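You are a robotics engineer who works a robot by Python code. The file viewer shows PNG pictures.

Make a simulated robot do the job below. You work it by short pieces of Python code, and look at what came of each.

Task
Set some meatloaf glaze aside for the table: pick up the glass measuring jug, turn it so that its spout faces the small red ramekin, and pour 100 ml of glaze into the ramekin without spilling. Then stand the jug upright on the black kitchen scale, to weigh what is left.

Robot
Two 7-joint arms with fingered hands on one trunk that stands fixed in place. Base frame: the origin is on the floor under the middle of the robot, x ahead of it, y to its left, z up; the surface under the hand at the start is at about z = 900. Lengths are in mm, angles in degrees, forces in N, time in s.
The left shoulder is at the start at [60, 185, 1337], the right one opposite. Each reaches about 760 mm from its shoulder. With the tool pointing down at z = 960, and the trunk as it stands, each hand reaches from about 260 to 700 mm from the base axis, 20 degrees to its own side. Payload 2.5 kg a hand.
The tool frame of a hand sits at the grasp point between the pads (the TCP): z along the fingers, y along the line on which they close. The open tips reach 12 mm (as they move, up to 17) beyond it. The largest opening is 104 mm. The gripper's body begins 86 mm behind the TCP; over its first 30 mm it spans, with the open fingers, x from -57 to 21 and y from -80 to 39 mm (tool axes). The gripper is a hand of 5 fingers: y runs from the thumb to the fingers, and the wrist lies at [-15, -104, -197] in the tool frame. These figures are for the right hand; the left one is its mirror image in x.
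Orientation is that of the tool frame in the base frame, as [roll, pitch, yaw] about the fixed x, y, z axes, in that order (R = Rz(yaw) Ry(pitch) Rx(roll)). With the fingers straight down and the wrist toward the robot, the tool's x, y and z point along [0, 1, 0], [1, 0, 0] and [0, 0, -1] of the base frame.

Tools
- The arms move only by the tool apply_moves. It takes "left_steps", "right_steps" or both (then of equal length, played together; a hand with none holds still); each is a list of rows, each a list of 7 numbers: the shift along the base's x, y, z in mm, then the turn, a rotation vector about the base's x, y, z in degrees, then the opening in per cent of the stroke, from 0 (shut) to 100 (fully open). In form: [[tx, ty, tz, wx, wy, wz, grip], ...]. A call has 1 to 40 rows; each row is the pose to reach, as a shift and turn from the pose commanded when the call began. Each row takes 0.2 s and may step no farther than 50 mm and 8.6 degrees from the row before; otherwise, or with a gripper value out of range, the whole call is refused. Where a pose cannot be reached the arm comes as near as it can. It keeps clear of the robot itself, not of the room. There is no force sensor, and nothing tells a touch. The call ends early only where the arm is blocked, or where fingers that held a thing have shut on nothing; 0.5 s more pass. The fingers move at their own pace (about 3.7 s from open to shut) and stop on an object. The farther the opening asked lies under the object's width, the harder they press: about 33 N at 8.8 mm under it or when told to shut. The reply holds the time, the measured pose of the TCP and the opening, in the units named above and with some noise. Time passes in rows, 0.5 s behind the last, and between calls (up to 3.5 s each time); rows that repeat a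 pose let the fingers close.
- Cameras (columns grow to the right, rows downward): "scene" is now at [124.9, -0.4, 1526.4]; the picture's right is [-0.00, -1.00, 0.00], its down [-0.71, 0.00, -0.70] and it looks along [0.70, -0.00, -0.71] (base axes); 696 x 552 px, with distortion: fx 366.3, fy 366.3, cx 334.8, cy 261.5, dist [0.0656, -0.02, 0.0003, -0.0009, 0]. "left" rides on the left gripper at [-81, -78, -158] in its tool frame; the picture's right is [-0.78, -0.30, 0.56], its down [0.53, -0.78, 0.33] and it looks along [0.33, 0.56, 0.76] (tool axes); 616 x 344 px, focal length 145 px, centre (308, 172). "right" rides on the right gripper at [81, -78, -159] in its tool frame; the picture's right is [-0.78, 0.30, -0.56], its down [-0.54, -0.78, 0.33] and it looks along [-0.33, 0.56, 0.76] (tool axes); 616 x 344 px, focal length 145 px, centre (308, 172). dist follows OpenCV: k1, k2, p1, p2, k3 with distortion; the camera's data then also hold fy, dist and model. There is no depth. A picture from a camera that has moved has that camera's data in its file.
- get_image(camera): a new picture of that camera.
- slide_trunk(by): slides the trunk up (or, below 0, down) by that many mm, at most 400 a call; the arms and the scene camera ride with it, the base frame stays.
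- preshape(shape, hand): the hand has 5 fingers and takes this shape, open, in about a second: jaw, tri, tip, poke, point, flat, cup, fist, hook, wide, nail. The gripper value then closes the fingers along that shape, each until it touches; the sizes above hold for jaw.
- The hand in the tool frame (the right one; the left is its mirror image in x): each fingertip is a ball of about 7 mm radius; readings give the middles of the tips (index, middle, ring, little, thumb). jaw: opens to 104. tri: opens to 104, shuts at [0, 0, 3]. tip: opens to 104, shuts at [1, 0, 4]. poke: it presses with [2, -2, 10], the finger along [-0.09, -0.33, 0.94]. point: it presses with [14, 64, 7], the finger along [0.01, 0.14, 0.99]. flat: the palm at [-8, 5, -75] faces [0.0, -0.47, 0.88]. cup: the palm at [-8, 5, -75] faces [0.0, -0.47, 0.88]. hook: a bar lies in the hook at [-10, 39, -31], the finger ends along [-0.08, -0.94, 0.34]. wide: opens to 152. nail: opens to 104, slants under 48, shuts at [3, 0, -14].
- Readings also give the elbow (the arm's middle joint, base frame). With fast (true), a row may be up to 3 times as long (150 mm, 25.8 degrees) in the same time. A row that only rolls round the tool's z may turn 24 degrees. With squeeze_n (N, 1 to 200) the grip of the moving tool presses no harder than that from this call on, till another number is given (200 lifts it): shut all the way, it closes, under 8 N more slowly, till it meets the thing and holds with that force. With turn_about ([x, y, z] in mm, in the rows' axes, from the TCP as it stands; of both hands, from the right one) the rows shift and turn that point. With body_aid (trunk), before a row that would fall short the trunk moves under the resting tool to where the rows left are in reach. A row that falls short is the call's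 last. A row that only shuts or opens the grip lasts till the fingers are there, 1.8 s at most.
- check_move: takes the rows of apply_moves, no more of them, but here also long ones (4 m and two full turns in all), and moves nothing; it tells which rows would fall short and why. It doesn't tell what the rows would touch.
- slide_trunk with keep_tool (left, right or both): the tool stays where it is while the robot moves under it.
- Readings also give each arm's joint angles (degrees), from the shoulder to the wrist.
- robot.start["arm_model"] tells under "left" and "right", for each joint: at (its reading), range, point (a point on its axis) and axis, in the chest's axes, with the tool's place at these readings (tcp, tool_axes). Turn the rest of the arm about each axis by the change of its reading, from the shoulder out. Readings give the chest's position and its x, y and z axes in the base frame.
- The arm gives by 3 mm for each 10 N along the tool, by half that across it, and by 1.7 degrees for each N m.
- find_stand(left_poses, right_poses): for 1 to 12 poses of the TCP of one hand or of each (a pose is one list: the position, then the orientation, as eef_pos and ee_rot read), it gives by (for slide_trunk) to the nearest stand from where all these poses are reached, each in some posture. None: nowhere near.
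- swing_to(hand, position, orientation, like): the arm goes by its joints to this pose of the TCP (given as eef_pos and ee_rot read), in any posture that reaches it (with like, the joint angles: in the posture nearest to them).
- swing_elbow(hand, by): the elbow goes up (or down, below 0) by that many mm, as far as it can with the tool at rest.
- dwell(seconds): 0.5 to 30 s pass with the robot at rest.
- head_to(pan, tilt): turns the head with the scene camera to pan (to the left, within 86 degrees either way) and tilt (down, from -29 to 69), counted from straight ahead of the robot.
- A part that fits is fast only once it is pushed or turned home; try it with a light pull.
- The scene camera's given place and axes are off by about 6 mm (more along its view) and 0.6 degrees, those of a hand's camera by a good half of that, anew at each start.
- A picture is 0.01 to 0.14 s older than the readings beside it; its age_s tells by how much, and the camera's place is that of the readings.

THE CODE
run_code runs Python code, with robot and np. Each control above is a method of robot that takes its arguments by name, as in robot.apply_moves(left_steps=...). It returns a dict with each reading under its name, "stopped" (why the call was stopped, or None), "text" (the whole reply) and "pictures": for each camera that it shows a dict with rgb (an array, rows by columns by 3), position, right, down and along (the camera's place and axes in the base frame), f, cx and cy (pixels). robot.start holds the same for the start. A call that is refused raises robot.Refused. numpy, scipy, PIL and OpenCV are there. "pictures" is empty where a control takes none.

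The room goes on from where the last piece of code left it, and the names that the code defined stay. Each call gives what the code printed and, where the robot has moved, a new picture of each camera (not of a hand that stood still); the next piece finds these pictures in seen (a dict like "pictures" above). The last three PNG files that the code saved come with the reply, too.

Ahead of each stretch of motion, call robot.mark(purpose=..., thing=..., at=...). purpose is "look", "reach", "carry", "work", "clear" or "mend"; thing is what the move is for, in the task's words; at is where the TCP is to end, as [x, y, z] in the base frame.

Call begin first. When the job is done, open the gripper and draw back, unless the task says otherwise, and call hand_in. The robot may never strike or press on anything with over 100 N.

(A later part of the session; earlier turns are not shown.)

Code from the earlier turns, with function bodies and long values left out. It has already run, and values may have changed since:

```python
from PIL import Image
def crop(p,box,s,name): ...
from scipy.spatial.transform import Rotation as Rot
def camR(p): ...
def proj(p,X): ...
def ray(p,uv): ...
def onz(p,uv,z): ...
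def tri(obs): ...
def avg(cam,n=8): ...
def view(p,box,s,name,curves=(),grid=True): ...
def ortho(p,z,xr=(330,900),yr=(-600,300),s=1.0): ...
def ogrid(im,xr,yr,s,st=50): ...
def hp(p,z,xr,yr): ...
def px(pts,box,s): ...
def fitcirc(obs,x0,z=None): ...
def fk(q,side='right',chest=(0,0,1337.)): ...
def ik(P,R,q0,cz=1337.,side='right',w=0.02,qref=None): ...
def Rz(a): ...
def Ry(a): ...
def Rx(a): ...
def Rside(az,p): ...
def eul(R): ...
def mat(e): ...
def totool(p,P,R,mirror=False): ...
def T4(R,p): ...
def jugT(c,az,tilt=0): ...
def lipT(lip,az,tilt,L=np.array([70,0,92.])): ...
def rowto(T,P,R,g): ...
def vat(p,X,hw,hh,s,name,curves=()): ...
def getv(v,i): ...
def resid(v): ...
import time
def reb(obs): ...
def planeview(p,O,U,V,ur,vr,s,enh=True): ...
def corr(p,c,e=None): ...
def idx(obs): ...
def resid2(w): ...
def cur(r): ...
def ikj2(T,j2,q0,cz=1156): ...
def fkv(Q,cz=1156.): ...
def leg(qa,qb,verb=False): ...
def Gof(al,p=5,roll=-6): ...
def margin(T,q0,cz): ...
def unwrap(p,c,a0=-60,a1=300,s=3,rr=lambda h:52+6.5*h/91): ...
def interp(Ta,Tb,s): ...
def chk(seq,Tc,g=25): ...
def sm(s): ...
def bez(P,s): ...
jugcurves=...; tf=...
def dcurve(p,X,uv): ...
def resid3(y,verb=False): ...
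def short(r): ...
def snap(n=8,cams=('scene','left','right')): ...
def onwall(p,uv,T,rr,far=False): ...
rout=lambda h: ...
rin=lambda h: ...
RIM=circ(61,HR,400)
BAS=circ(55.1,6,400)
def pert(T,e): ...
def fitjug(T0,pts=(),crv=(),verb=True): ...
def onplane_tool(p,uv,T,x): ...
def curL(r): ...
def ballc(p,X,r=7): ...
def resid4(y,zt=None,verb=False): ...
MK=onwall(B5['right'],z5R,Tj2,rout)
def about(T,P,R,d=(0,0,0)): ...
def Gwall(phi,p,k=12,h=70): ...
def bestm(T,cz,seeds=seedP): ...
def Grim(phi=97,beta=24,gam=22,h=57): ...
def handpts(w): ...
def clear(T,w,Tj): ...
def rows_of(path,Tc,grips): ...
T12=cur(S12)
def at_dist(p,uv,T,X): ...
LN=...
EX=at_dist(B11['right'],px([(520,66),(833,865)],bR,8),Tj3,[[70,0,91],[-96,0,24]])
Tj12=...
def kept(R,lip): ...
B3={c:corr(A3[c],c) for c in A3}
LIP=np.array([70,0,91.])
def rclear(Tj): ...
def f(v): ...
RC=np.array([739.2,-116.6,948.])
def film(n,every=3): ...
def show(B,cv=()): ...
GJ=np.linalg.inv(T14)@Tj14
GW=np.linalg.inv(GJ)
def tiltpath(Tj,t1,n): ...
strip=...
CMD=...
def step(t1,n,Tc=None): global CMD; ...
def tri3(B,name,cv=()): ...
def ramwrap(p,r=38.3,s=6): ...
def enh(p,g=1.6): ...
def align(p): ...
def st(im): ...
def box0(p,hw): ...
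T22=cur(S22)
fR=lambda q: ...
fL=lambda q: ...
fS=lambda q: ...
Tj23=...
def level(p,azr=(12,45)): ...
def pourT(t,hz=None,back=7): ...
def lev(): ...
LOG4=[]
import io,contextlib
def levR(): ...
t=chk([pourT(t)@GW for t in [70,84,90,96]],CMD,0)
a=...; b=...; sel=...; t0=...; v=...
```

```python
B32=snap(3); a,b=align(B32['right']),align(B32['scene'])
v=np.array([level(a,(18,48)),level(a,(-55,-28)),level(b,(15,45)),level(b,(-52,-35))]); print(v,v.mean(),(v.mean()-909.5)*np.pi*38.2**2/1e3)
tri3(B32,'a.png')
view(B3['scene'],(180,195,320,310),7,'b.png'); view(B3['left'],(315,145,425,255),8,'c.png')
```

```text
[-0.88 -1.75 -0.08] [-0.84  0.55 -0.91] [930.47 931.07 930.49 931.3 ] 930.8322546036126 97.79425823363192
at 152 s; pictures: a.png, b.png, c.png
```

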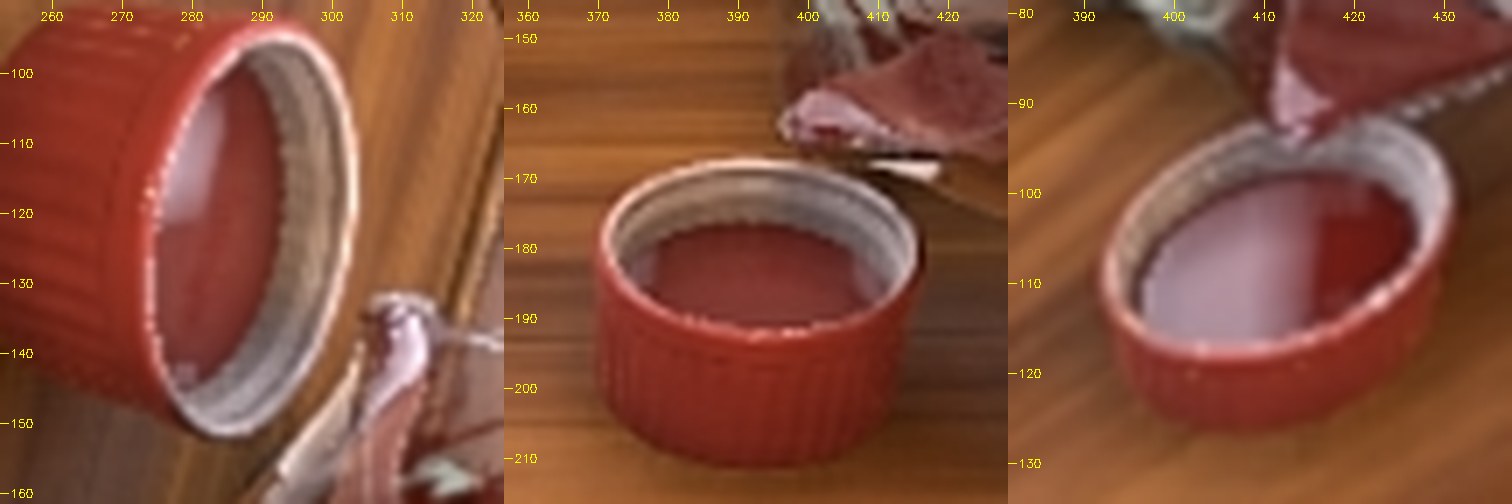

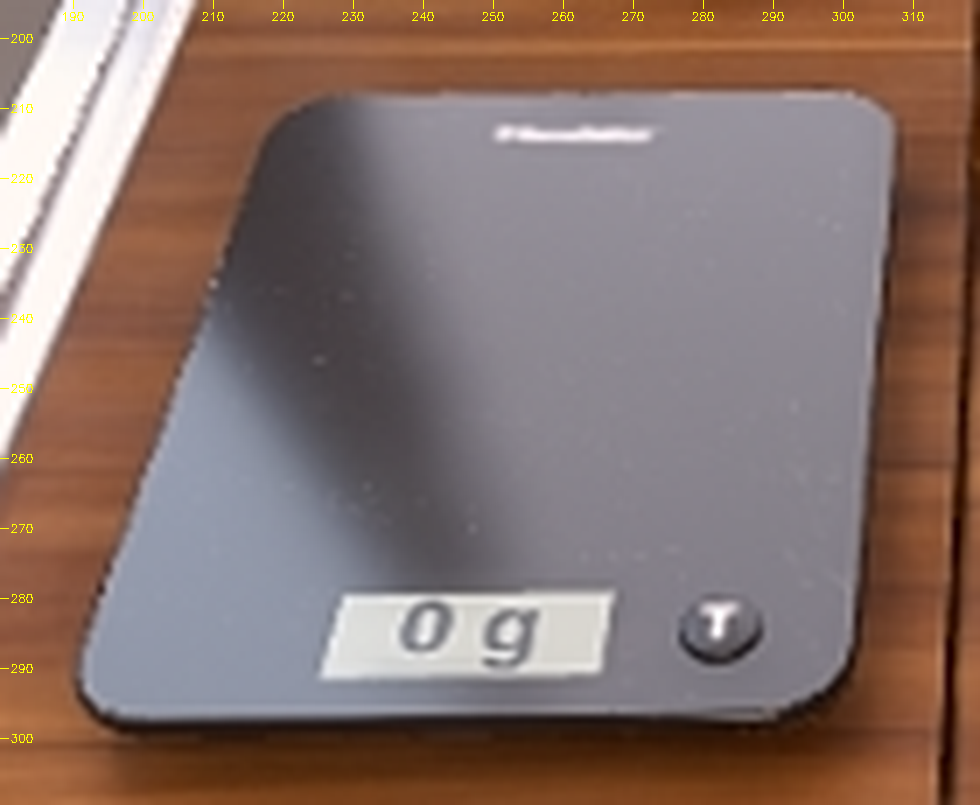

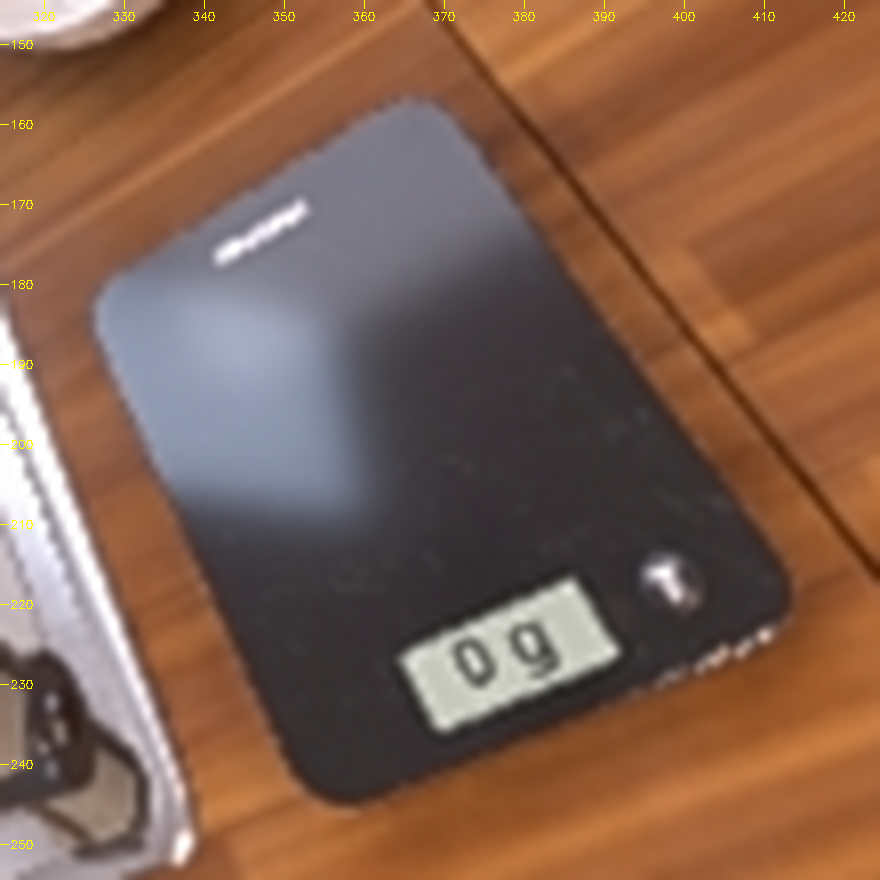

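```python
a=px([(344,594),(614,592),(601,673),(319,679),(573,133)],(180,195),7)
b=px([(399,657),(574,577),(621,657),(442,734),(261,233)],(315,145),8)
for i in range(5): print(tri([(B3['scene'],a[i]),(B3['left'],b[i])]))
C0=snap(6)
view(C0['scene'],(100,100,600,400),2,'a.png')
view(C0['left'],(200,60,560,320),3,'b.png')
view(C0['scene'],(160,170,320,320),6,'c.png')
```

```text
(array([510.59, 164.38, 915.39]), [array([-0.2,  0. ]), array([ 0.1, -0.1])])
(array([510.72, 102.96, 915.2 ]), [array([ 0.8, -0.1]), array([-0.4,  0.3])])
(array([484.75, 102.87, 917.86]), [array([ 0.3, -0. ]), array([-0.1,  0.1])])
(array([484.28, 163.53, 917.48]), [array([ 0.1, -0. ]), array([-0.,  0.])])
(array([674.15, 134.62, 916.89]), [array([ 0.3, -0. ]), array([-0.1,  0.1])])
at 152 s; pictures: a.png, b.png, c.png
```

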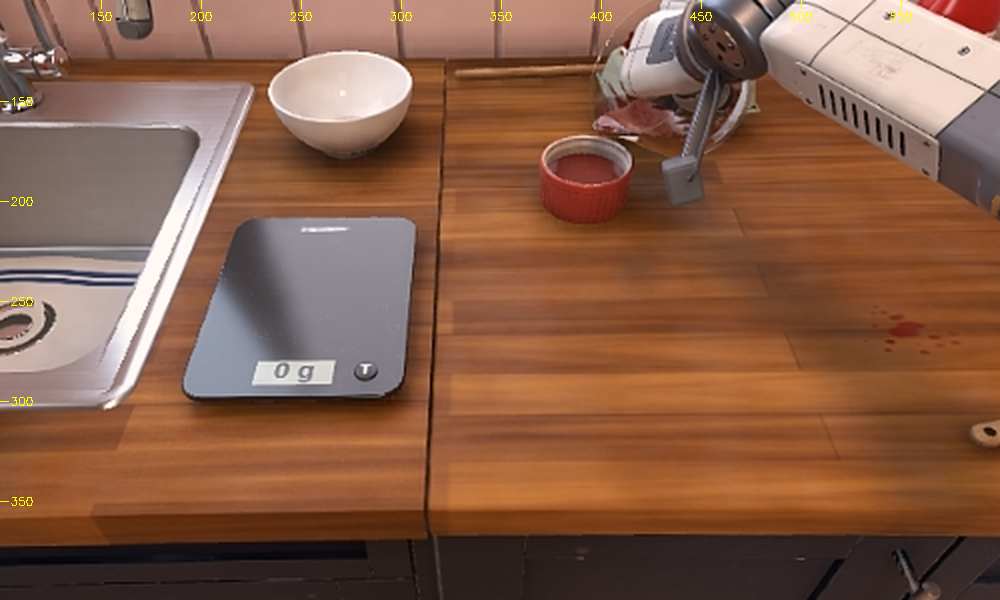

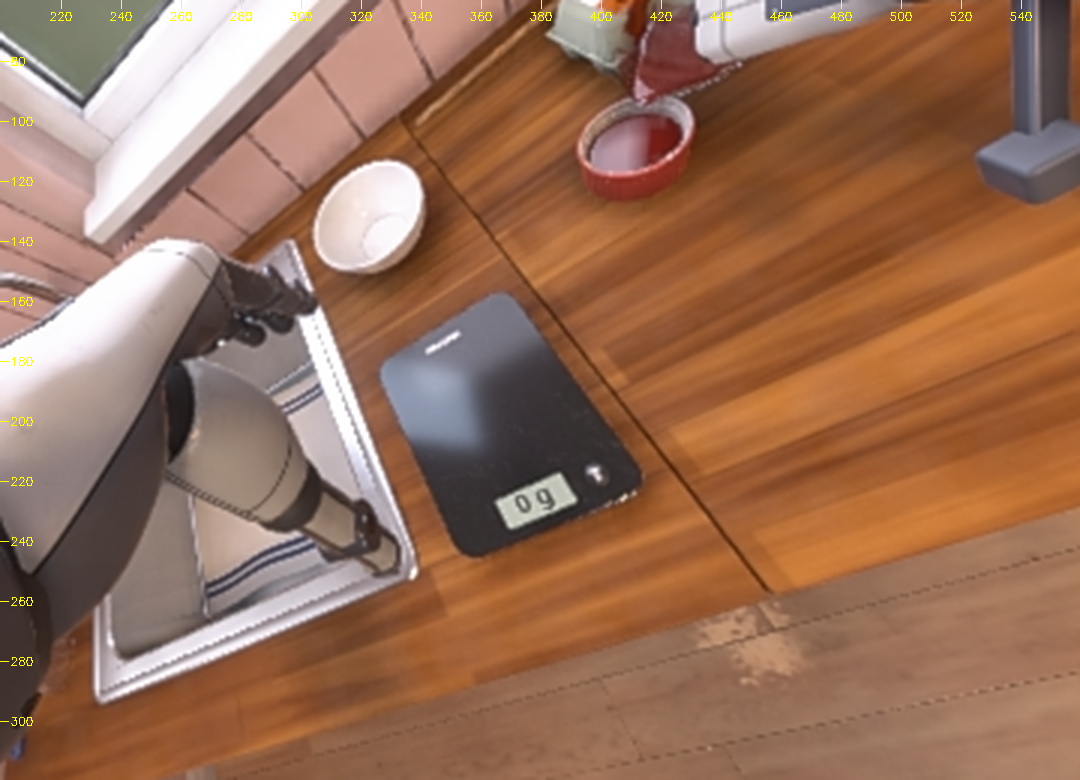

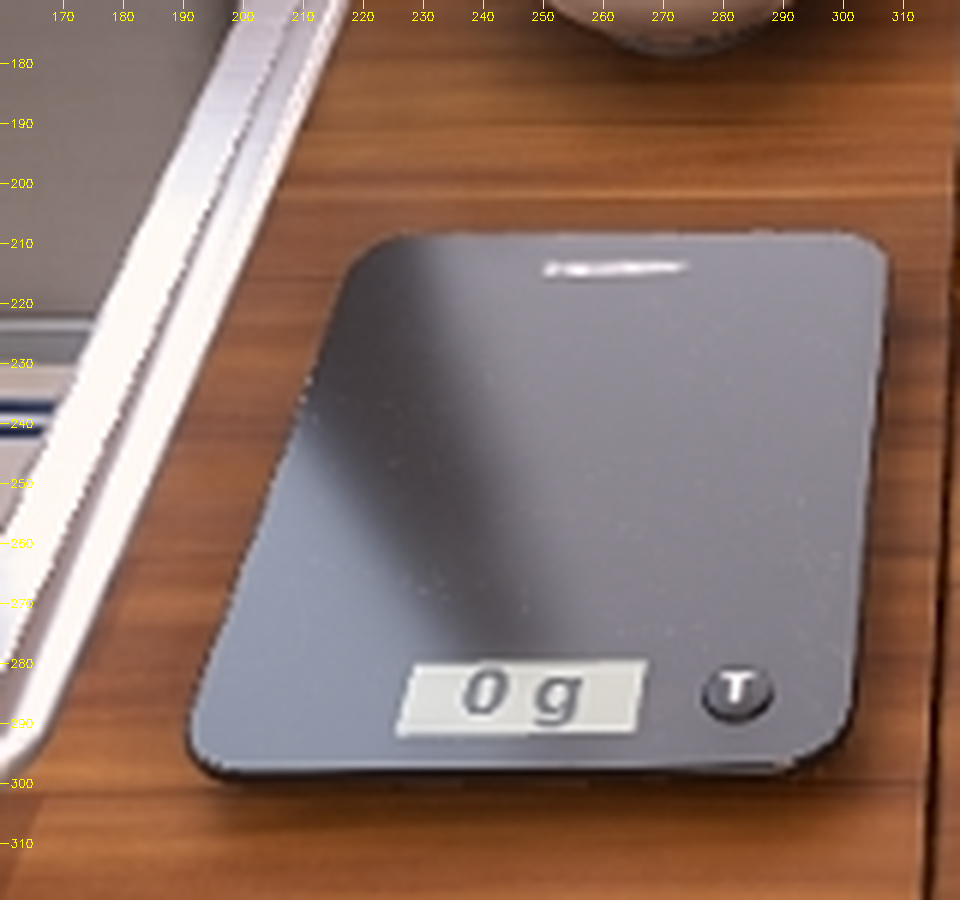

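```python
ZS=916.
print(onz(C0['scene'],px([(365,236),(893,234),(850,765),(172,765)],(160,170),6),ZS))
G0=np.linalg.inv(T12)@Tj12; G56=np.linalg.inv(T22)@Tj23
def eul(T): return Rot.from_matrix(T[:3,:3]).as_euler('ZYX',degrees=True)
for nm,G in [('G0',G0),('GJ',GJ),('G56',G56)]:
    T=Grim()@G; print(nm,T[:3,3],eul(T))
Tj0=CMD@GJ; print(Tj0[:3,3],eul(Tj0),tf(Tj0,LIP)-RC)
print('T12',T12[:3,3],eul(Tj12),Tj12[:3,3])
```

```text
[[691.74 215.29 916.  ]
 [690.87  47.97 916.  ]
 [474.32  48.66 916.  ]
 [477.04 216.94 916.  ]]
G0 [-3.64  2.23 -3.73] [-1.17  0.46  0.72]
GJ [6.33 0.65 1.54] [ 8.05 -4.06 -5.  ]
G56 [ 4.82 -4.97  4.83] [ 3.63 -6.11 -7.52]
[ 779.84 -231.28  978.04] [111.  54.  -0.] [[-0.49 -7.54 26.9 ]]
T12 [ 509.1 -177.1  980.8] [44.93 -0.01  0.9 ] [ 552.49 -212.6   917.15]
at 152 s; pictures: none, as the robot has not moved
```

```python
Gu=interp(G0,GJ,0.2)
SC=np.array([598,132,ZS])
def carry(N=28,az1=111,hov=24):
    l0=tf(Tj0,LIP)[0]; Te=jugT(SC+[0,0,hov],az1); l1=tf(Te,LIP)[0]; jp=[];tp=[]
    ztop=RC[2]+91+26
    for k in range(1,N+1):
        s=k/N; a=sm(s/0.56); t=54*(1-a); b=sm((s-0.25)/0.75)
        l=l0+(l1-l0)*b
        l[2]=l0[2]+(ztop-l0[2])*sm(s/0.54)+(l1[2]-ztop)*sm((s-0.64)/0.36)
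        T=lipT(l,111+(az1-111)*b,t,LIP); jp.append(T); tp.append(T@np.linalg.inv(interp(GJ,Gu,a)))
    return jp,tp
jp,tp=carry()
pv=CMD
for J,T in zip(jp,tp):
    print(np.round(J[:3,3]),np.round(eul(J)),np.round(rclear(J)),np.round(T[:3,3]),round(np.linalg.norm(T[:3,3]-pv[:3,3]),1),round(np.degrees(Rot.from_matrix(T[:3,:3]@pv[:3,:3].T).magnitude()),1), 'worst',round(min(rclear(T@G)[0] for G in (G0,GJ,G56))));pv=T
rows=rows_of(tp,CMD,[0]*len(tp))
print(robot.check_move(right_steps=rows)['text'])
print('wrist',tf(tp[-1],[-15,-104,-197]),'cam',tf(tp[-1],[81,-78,-159]))
```

```text
[ 780. -231.  978.] [111.  53.   0.] [ 11.  34. 833.] [ 712. -204. 1017.] 0.7 0.7 worst 11
[ 780. -231.  978.] [111.  52.   0.] [ 12.  35. 833.] [ 712. -205. 1018.] 1.8 1.9 worst 12
[ 780. -231.  977.] [111.  49.  -0.] [ 13.  36. 833.] [ 713. -207. 1020.] 2.6 3.0 worst 13
[ 780. -230.  976.] [111.  45.   0.] [ 15.  38. 833.] [ 713. -209. 1022.] 3.1 3.9 worst 14
[ 779. -229.  975.] [111.  41.   0.] [ 16.  40. 833.] [ 714. -211. 1025.] 3.3 4.6 worst 15
[ 778. -227.  974.] [111.  36.   0.] [ 17.  42. 832.] [ 715. -214. 1027.] 3.2 5.1 worst 15
[ 777. -224.  974.] [111.  31.   0.] [ 16.  46. 832.] [ 715. -215. 1029.] 2.9 5.4 worst 13
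[ 775. -218.  973.] [111.  26.   0.] [ 11.  50. 829.] [ 714. -214. 1031.] 2.4 5.6 worst 8
[ 770. -207.  973.] [111.  21.   0.] [  4.  54. 825.] [ 711. -209. 1033.] 6.5 5.5 worst 6
[ 763. -193.  973.] [111.  16.   0.] [  9.  59. 818.] [ 706. -200. 1035.] 10.9 5.3 worst 6
[ 754. -175.  973.] [111.  12.  -0.] [ 13.  63. 809.] [ 699. -186. 1036.] 14.9 4.9 worst 10
[ 744. -154.  974.] [111.   8.   0.] [ 18.  68. 802.] [ 691. -170. 1037.] 18.3 4.4 worst 15
[ 733. -132.  975.] [111.   4.  -0.] [ 21.  71. 793.] [ 681. -152. 1038.] 21.0 3.6 worst 19
[ 722. -109.  975.] [111.   2.   0.] [ 26.  74. 783.] [ 671. -131. 1038.] 23.0 2.7 worst 23
[710. -86. 974.] [111.   0.  -0.] [ 25.  75. 772.] [ 659. -110. 1037.] 24.3 1.6 worst 24
[699. -63. 974.] [111.   0.   0.] [ 25.  75. 761.] [ 648.  -88. 1037.] 25.0 0.3 worst 24
[687. -40. 974.] [111.   0.   0.] [ 25.  75. 749.] [ 636.  -65. 1037.] 25.6 0.0 worst 24
[675. -17. 974.] [111.   0.   0.] [ 31.  75. 737.] [ 624.  -42. 1037.] 25.8 0.0 worst 30
[663.   5. 973.] [111.   0.   0.] [ 50.  74. 725.] [ 613.  -19. 1036.] 25.6 0.0 worst 48
[652.  28. 970.] [111.   0.   0.] [ 72.  71. 714.] [ 601.    3. 1033.] 25.0 0.0 worst 70
[641.  49. 966.] [111.   0.   0.] [ 94.  67. 703.] [ 590.   24. 1029.] 24.0 0.0 worst 92
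[631.  68. 962.] [111.   0.   0.] [115.  63. 693.] [ 580.   44. 1025.] 22.5 0.0 worst 113
[622.  86. 957.] [111.   0.   0.] [134.  58. 684.] [ 571.   61. 1020.] 20.6 0.0 worst 133
[614. 101. 952.] [111.   0.   0.] [151.  53. 676.] [ 563.   77. 1015.] 18.1 0.0 worst 150
[607. 114. 947.] [111.   0.   0.] [165.  48. 669.] [ 557.   90. 1010.] 15.0 0.0 worst 164
[602. 124. 943.] [111.   0.   0.] [176.  44. 664.] [ 552.   99. 1006.] 11.5 0.0 worst 174
[599. 130. 941.] [111.   0.   0.] [182.  42. 661.] [ 548.  105. 1004.] 7.3 0.0 worst 181
[598. 132. 940.] [111.   0.   0.] [185.  41. 660.] [ 547.  107. 1003.] 2.6 0.0 worst 183
right hand would fall short: row 9, 10, 11, 12 (row 9: the arm is stretched; short by 6.0 mm and 8.0 degrees; another posture of the arm reaches the last pose; with body_aid the robot looks for a place from which the rows are in reach)
right fingertips at the last pose, as now bent (base frame): [[545.0, 114.0, 1000.0], [555.0, 101.0, 1000.0], [568.0, 91.0, 1002.0], [580.0, 80.0, 1014.0], [539.0, 99.0, 996.0]]
wrist [[ 453.23  -33.35 1148.33]] cam [[ 402.1    56.26 1122.02]]
at 152 s; pictures: scene
```

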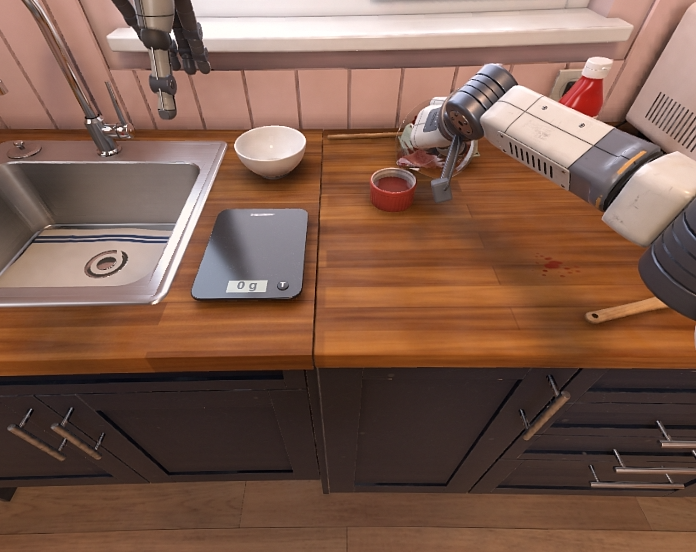

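```python
def carry(N=30,az1=102,hov=24,s0=0.14,ctrl=((-150,-25),(15,-150)),zt=16,sa=0.6):
    l0=tf(Tj0,LIP)[0]; Te=jugT(SC+[0,0,hov],az1); l1=tf(Te,LIP)[0]; jp=[];tp=[]
    ztop=RC[2]+91+zt
    P=[l0,l0+[*ctrl[0],0],l1+[*ctrl[1],0],l1]
    for k in range(1,N+1):
        s=k/N; a=sm(s/sa); t=54*(1-a); b=sm((s-s0)/(1-s0))
        l=bez(P,b)
        l[2]=l0[2]+(ztop-l0[2])*sm(s/0.5)+(l1[2]-ztop)*sm((s-0.58)/0.42)
        T=lipT(l,111+(az1-111)*sm((s-0.1)/0.35),t,LIP); jp.append(T); tp.append(T@np.linalg.inv(interp(GJ,Gu,a)))
    return jp,tp
jp,tp=carry()
pv=CMD
for J,T in zip(jp,tp):
    print(np.round(J[:3,3]),np.round(eul(J)),'lip',np.round(tf(J,LIP)[0]-RC),np.round(rclear(J)),np.round(T[:3,3]),round(np.linalg.norm(T[:3,3]-pv[:3,3]),1),round(np.degrees(Rot.from_matrix(T[:3,:3]@pv[:3,:3].T).magnitude()),1), 'worst',round(min(rclear(T@G)[0] for G in (G0,GJ,G56))));pv=T
rows=rows_of(tp,CMD,[0]*len(tp))
print(robot.check_move(right_steps=rows)['text'])
print('wrist',tf(tp[-1],[-15,-104,-197]),'cam',tf(tp[-1],[81,-78,-159]))
```

```text
[ 780. -231.  978.] [111.  54.   0.] lip [-0. -8. 28.] [ 11.  34. 833.] [ 712. -204. 1017.] 0.6 0.5 worst 11
[ 780. -231.  978.] [111.  52.   0.] lip [-0. -8. 31.] [ 12.  35. 833.] [ 712. -205. 1018.] 1.7 1.5 worst 12
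[ 780. -231.  978.] [111.  50.   0.] lip [-0. -8. 35.] [ 14.  37. 833.] [ 713. -206. 1020.] 2.5 2.3 worst 13
[ 779. -231.  978.] [111.  47.   0.] lip [-0. -8. 41.] [ 16.  39. 833.] [ 713. -208. 1023.] 3.0 3.0 worst 15
[ 777. -231.  978.] [110.  44.   0.] lip [-2. -8. 48.] [ 17.  41. 830.] [ 711. -210. 1026.] 3.7 3.6 worst 16
[ 769. -231.  978.] [109.  40.  -0.] lip [-7. -8. 55.] [ 18.  44. 824.] [ 705. -212. 1028.] 6.8 4.1 worst 17
[ 759. -230.  978.] [108.  36.   0.] lip [-15.  -9.  63.] [ 18.  47. 813.] [ 696. -214. 1031.] 9.9 4.5 worst 16
[ 745. -229.  978.] [107.  31.  -0.] lip [-25. -10.  71.] [ 17.  50. 800.] [ 684. -215. 1033.] 12.5 4.7 worst 14
[ 729. -225.  978.] [106.  27.   0.] lip [-38.  -9.  79.] [ 15.  53. 784.] [ 670. -215. 1035.] 14.3 4.8 worst 11
[ 713. -220.  977.] [104.  23.   0.] lip [-51.  -7.  86.] [ 13.  57. 768.] [ 654. -213. 1037.] 15.5 4.8 worst 12
[ 696. -211.  976.] [103.  18.   0.] lip [-65.  -2.  93.] [ 14.  60. 752.] [ 639. -208. 1037.] 16.3 4.7 worst 14
[ 681. -199.  975.] [102.  14.   0.] lip [-78.   5.  99.] [ 16.  63. 738.] [ 624. -200. 1037.] 16.9 4.5 worst 14
[ 666. -184.  974.] [102.  10.  -0.] lip [-91.  16. 103.] [ 18.  65. 725.] [ 611. -189. 1037.] 17.6 4.1 worst 15
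[ 654. -166.  972.] [102.   7.  -0.] lip [-102.   29.  106.] [ 20.  66. 714.] [ 599. -174. 1035.] 18.7 3.6 worst 16
[ 643. -145.  969.] [102.   4.  -0.] lip [-112.   46.  107.] [ 19.  66. 703.] [ 588. -157. 1032.] 20.4 3.0 worst 17
[ 633. -123.  966.] [102.   2.   0.] lip [-121.   65.  107.] [ 19.  65. 695.] [ 579. -137. 1029.] 22.1 2.3 worst 16
[626. -99. 965.] [102.   0.  -0.] lip [-128.   87.  107.] [ 22.  65. 688.] [ 572. -115. 1027.] 23.5 1.5 worst 20
[620. -75. 964.] [102.   0.   0.] lip [-134.  110.  107.] [ 30.  65. 682.] [ 566.  -91. 1027.] 24.4 0.5 worst 29
[615. -50. 963.] [102.   0.   0.] lip [-139.  135.  106.] [ 43.  64. 677.] [ 561.  -66. 1026.] 25.1 0.0 worst 42
[612. -25. 961.] [102.   0.   0.] lip [-142.  160.  104.] [ 59.  62. 674.] [ 558.  -41. 1024.] 25.5 0.0 worst 57
[609.   0. 959.] [102.   0.   0.] lip [-145.  185.  102.] [ 76.  60. 671.] [ 555.  -16. 1022.] 25.3 0.0 worst 74
[607.  25. 957.] [102.   0.   0.] lip [-147.  210.  100.] [ 94.  58. 669.] [ 553.    8. 1020.] 24.5 0.0 worst 92
[605.  47. 954.] [102.   0.   0.] lip [-149.  232.   97.] [112.  55. 667.] [ 551.   31. 1017.] 23.1 0.0 worst 110
[603.  68. 951.] [102.   0.   0.] lip [-151.  253.   94.] [129.  52. 665.] [ 549.   52. 1014.] 21.1 0.0 worst 128
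[602.  87. 948.] [102.   0.   0.] lip [-152.  272.   91.] [145.  49. 664.] [ 548.   70. 1011.] 18.7 0.0 worst 143
[601. 102. 946.] [102.   0.   0.] lip [-153.  287.   89.] [158.  47. 663.] [ 547.   86. 1009.] 15.9 0.0 worst 157
[600. 115. 943.] [102.   0.   0.] lip [-154.  300.   86.] [170.  44. 662.] [ 546.   99. 1006.] 12.9 0.0 worst 168
[599. 124. 942.] [102.   0.   0.] lip [-155.  309.   85.] [178.  43. 661.] [ 545.  108. 1004.] 9.5 0.0 worst 176
[598. 130. 940.] [102.   0.   0.] lip [-156.  315.   83.] [183.  41. 660.] [ 544.  114. 1003.] 5.9 0.0 worst 181
[598. 132. 940.] [102.   0.   0.] lip [-156.  317.   83.] [185.  41. 660.] [ 544.  116. 1003.] 2.0 0.0 worst 183
every row is in reach
right fingertips at the last pose, as now bent (base frame): [[543.0, 123.0, 1000.0], [550.0, 108.0, 1000.0], [562.0, 96.0, 1002.0], [573.0, 84.0, 1014.0], [535.0, 108.0, 996.0]]
wrist [[ 429.14   -8.67 1148.33]] cam [[ 392.67   87.83 1122.02]]
at 152 s; pictures: scene
```

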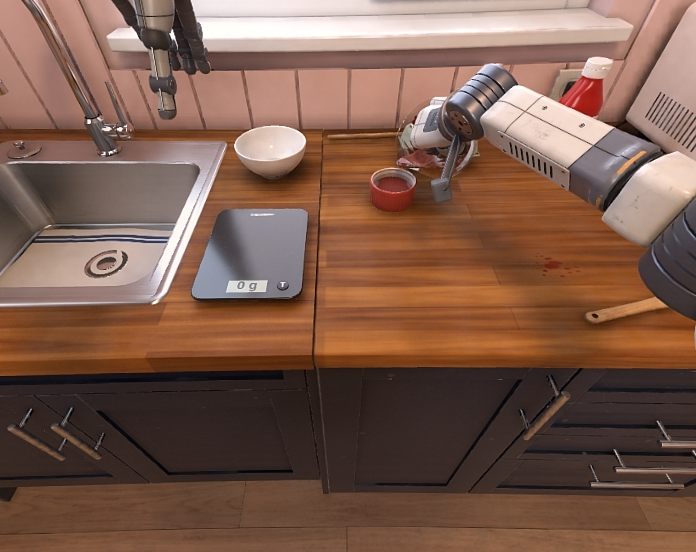

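```python
jp,tp=carry(N=32,zt=26,s0=0.15,ctrl=((-160,-35),(10,-150)),hov=22,az1=103)
print([round(min(rclear(T@G)[0] for G in (G0,GJ,G56))) for T in tp])
rows=rows_of(tp,CMD,[0]*len(tp))
t=robot.check_move(right_steps=rows)['text']; print(t)
if t.startswith('every row'):
    robot.mark(purpose='carry',thing='glass measuring jug to the black kitchen scale',at=[float(x) for x in tp[-1][:3,3]-[0,0,22]])
    S40=robot.apply_moves(right_steps=rows); CMD=tp[-1].copy(); short(S40); print(CMD[:3,3])
    C1=snap(8); Tg=cur(S40)@Gu
    bs=vat(C1['scene'],Tg[:3,3]+[0,0,40],70,60,7,'a.png',jugcurves(Tg))
    bl=vat(C1['left'],Tg[:3,3]+[0,0,40],60,50,8,'b.png',jugcurves(Tg))
    br=vat(C1['right'],Tg[:3,3]+[0,0,40],110,90,5,'c.png',jugcurves(Tg))
```

```text
[11, 12, 14, 16, 18, 19, 19, 19, 17, 18, 21, 23, 24, 26, 27, 27, 27, 29, 35, 43, 55, 69, 85, 101, 118, 134, 148, 160, 170, 177, 181, 183]
every row is in reach
right fingertips at the last pose, as now bent (base frame): [[543.0, 122.0, 998.0], [551.0, 107.0, 998.0], [563.0, 95.0, 1000.0], [573.0, 83.0, 1012.0], [535.0, 107.0, 994.0]]
{'stopped': None, 'time': 158.6, 'right_eef_pos': [543.3, 114.0, 1000.1], 'right_ee_rot': [158.1, 0.4, 133.5], 'right_width': 0.3, 'right_fingertips': [[5.7, 5.5, 3.7], [-11.2, -0.9, 1.1], [-26.4, -2.0, 0.5], [-41.9, 2.9, -12.4], [2.6, -12.0, 1.5]], 'right_joint angles': [78.8, 17.3, -77.8, 88.5, 47.9, -46.8, 36.0], 'right_elbow': [318.9, -246.1, 1111.2], 'chest position': [0.5, 0.4, 1158.5]}
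[ 544.47  114.73 1000.86]
a.png (181, 153, 321, 273) 7
b.png (293, 138, 413, 238) 8
c.png (201, 100, 421, 280) 5
at 159 s; pictures: scene, right, a.png, b.png, c.png
```

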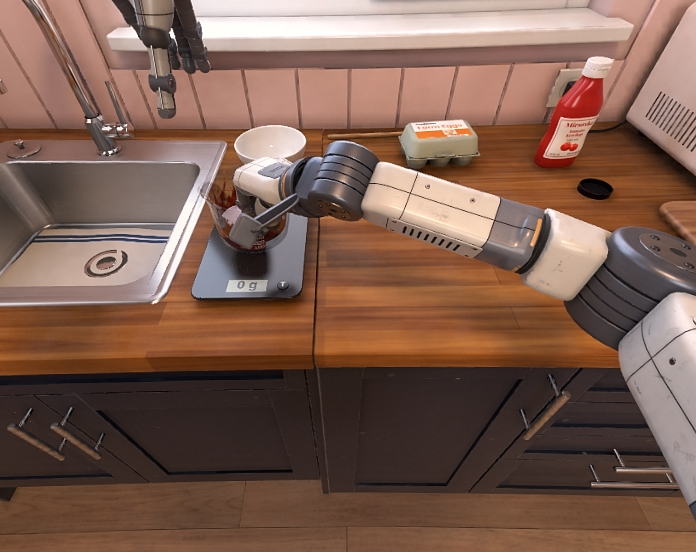

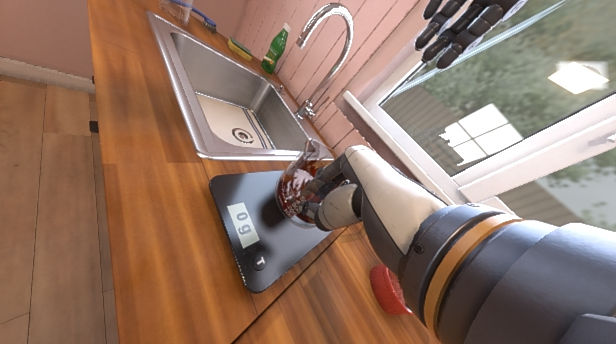

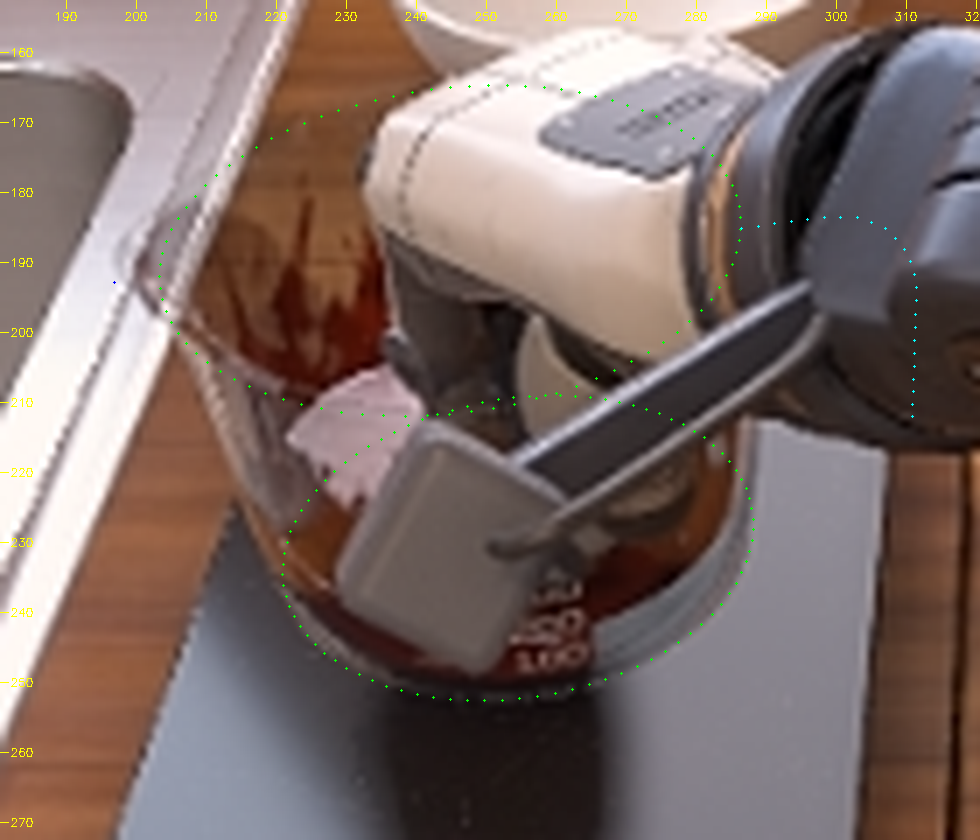

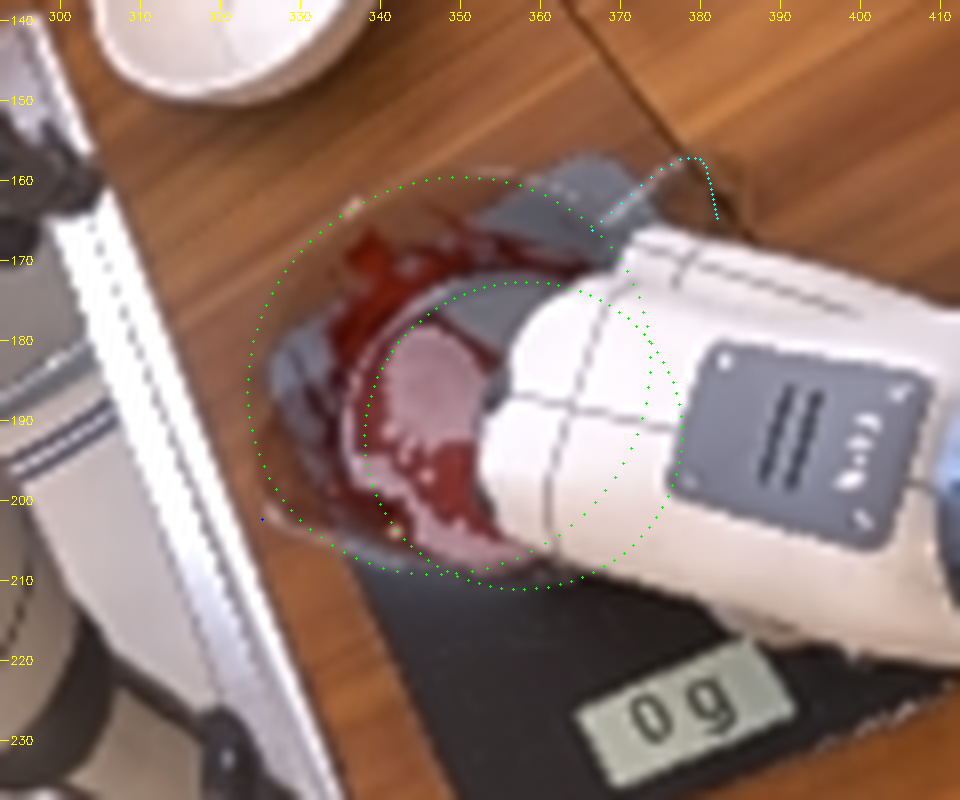

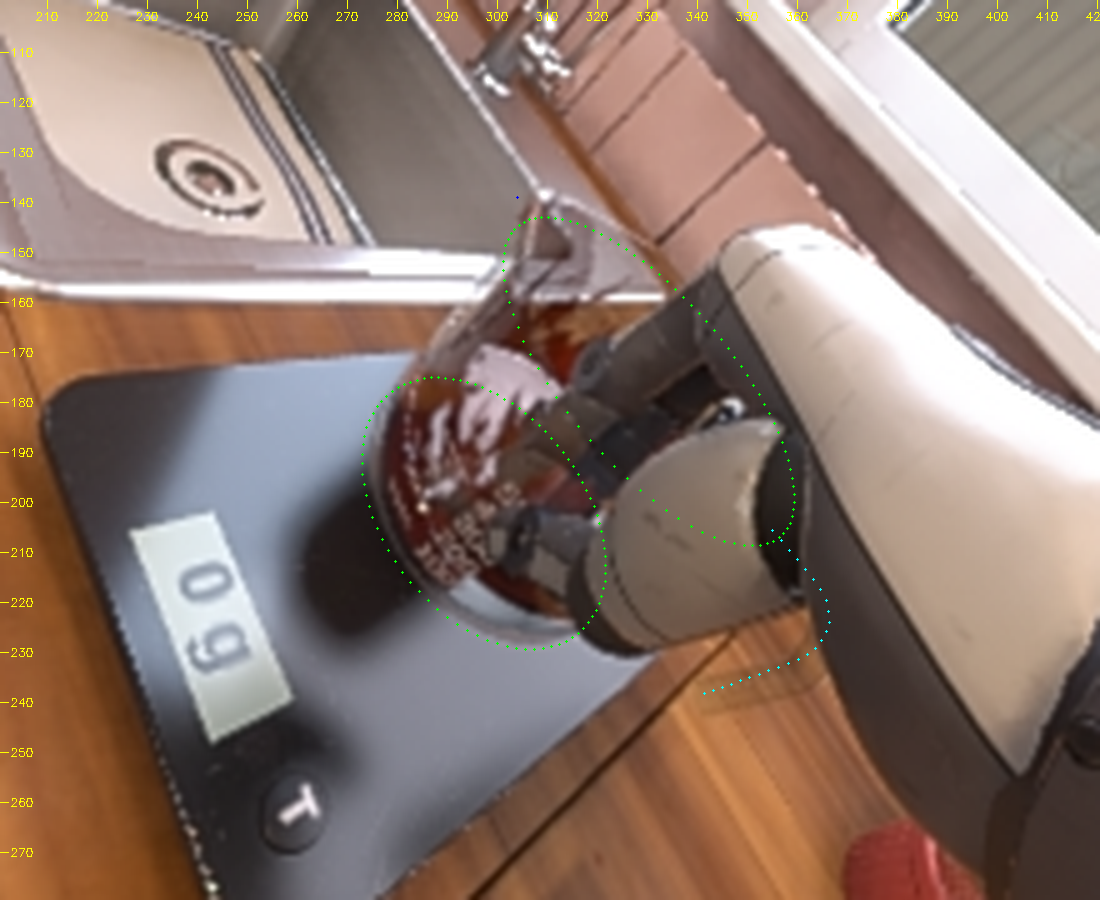

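```python
print('MK',MK); print('LN',LN if len(LN)<20 else np.shape(LN)); print('EX',EX if len(EX)<20 else np.shape(EX)); print(np.shape(RIM),RIM[0],np.shape(BAS),BAS[0])
view(C1['right'],(260,130,380,250),8,'a.png')
view(C1['scene'],(190,155,300,265),8,'b.png')
view(C1['left'],(315,148,395,220),11,'c.png')
```

```text
MK [[-10.75  58.66  58.22]
 [-10.83  57.92  48.35]
 [-10.68  57.22  38.26]
 [-10.39  56.51  27.62]
 [-10.45  55.69  16.6 ]]
LN [[ 24.09  54.51  57.61]
 [  7.96  59.1   58.32]
 [ 24.33  53.57  47.04]
 [  7.7   58.39  47.86]
 [ 23.14  53.37  37.38]
 [  7.34  57.7   37.65]
 [  7.34  56.95  26.94]
 [  6.84  56.26  16.53]
 [-12.38  55.28  16.46]
 [-12.24  56.12  27.26]]
EX [[ 71.35   0.52  90.88]
 [-97.85  -0.52  25.83]]
(400, 3) [61.   0.  90.5] (400, 3) [55.1  0.   6. ]
at 159 s; pictures: a.png, b.png, c.png
```

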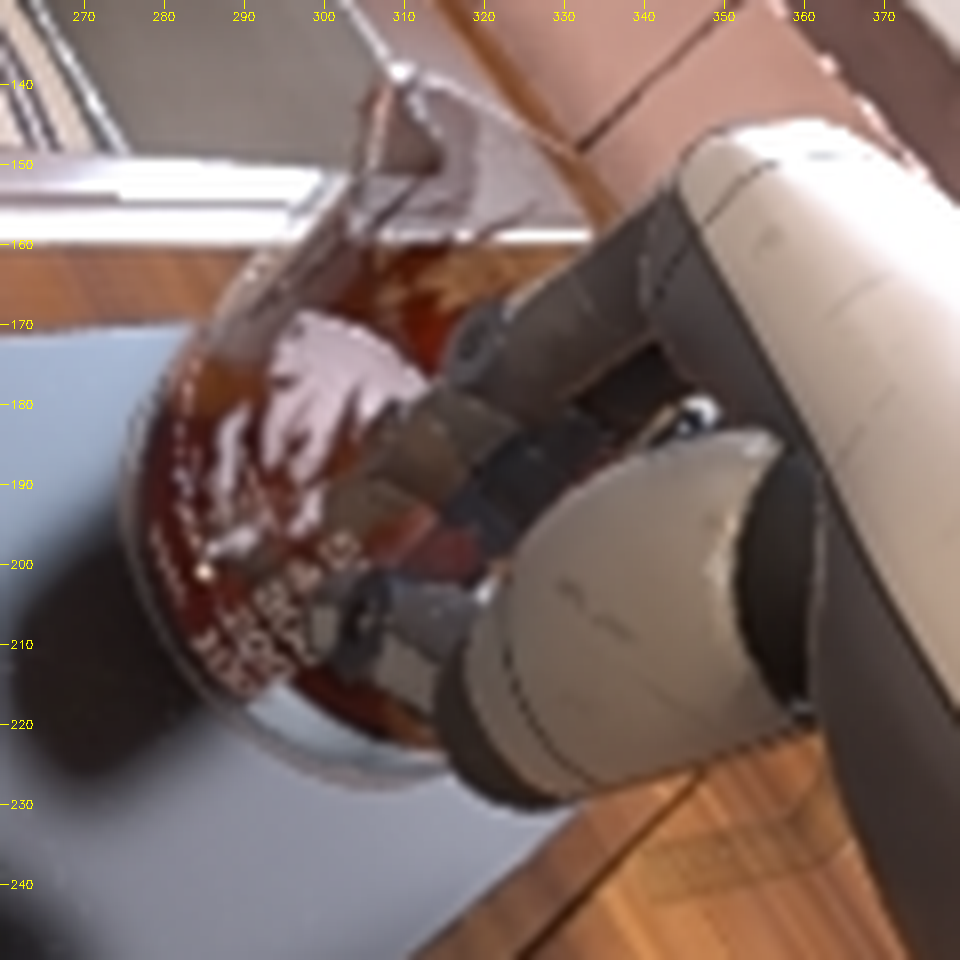

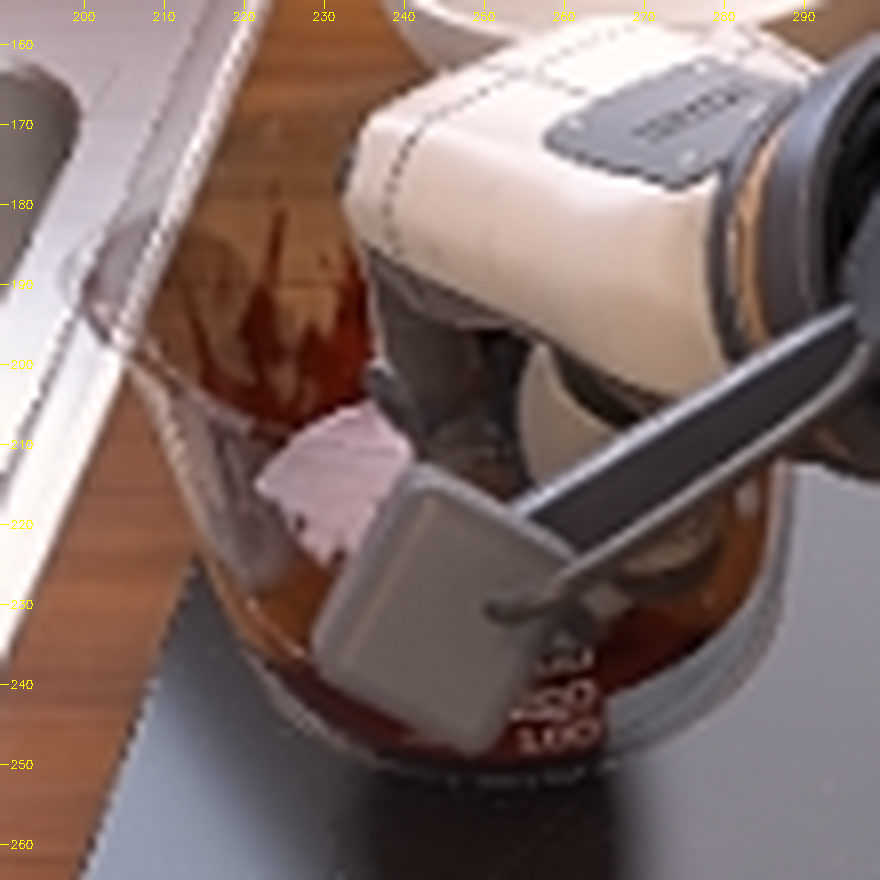

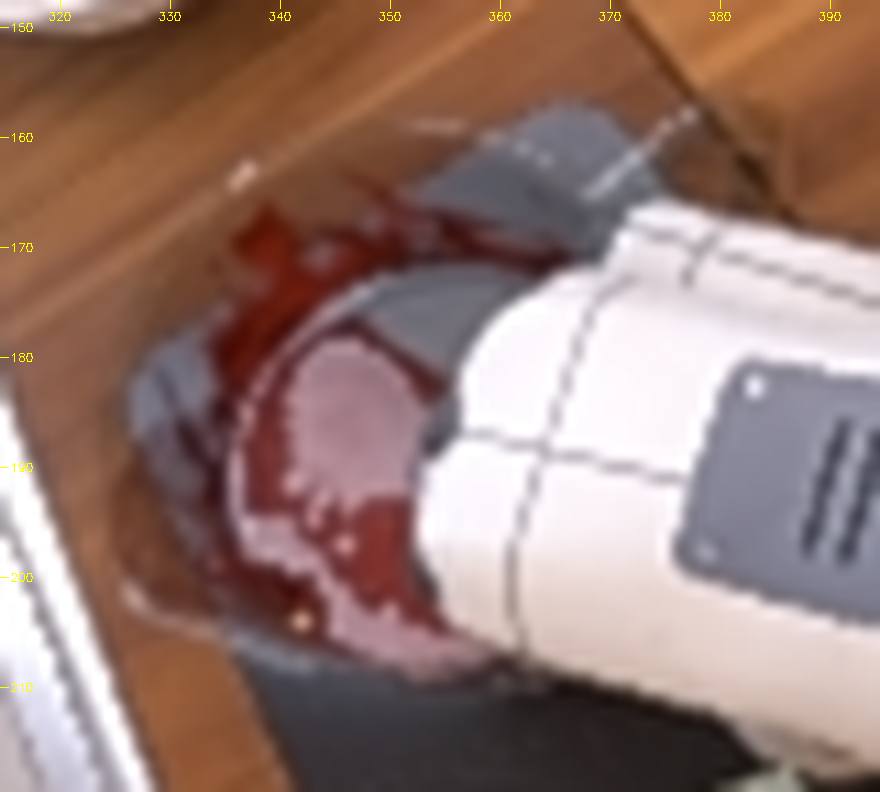

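```python
pr=lambda P: px(P,(260,130),8); ps=lambda P: px(P,(190,155),8); pl=lambda P: px(P,(315,148),11)
R_,S_,L_=C1['right'],C1['scene'],C1['left']
pts=[(R_,MK[[4,3]],pr([(227,668),(254,648)]),0.7),(R_,EX,pr([(385,72),(648,875)]),1.2),
     (S_,MK[[4,3]],ps([(560,737),(556,702)]),0.7),(S_,EX[:1],ps([(62,278)]),1.2),(L_,EX[:1],pl([(122,590)]),1.0)]
crv=[(R_,BAS,pr([(120,500),(135,590),(190,690),(260,755),(340,786),(400,789)]),1.0),(R_,RIM,pr([(500,110),(570,148),(640,215)]),1.0),
     (S_,BAS,ps([(300,730),(400,775),(500,787),(600,778),(700,735),(765,670)]),1.0),(S_,RIM,ps([(180,385),(250,425),(150,190),(200,140)]),1.5),
     (L_,RIM,pl([(243,175),(440,124),(540,158),(150,290),(300,665)]),0.7)]
Tj40=fitjug(Tg,pts,crv); print('pred',Tg[:3,3],eul(Tg))
view(R_,(260,130,380,250),8,'a.png',jugcurves(Tj40)+[(tf(Tj40,MK),(255,255,0))])
view(S_,(190,155,300,265),8,'b.png',jugcurves(Tj40)+[(tf(Tj40,MK),(255,255,0))])
view(L_,(315,148,395,220),11,'c.png',jugcurves(Tj40))
```

```text
jug [597.89 133.99 941.55] az,tilt,roll [98.88 -4.04 -3.47] rms 0.94 sd [0.74 1.54 1.37 1.3  1.   1.19]
pred [597.28 131.64 937.72] [103.13  -0.12  -0.48]
at 159 s; pictures: a.png, b.png, c.png
```

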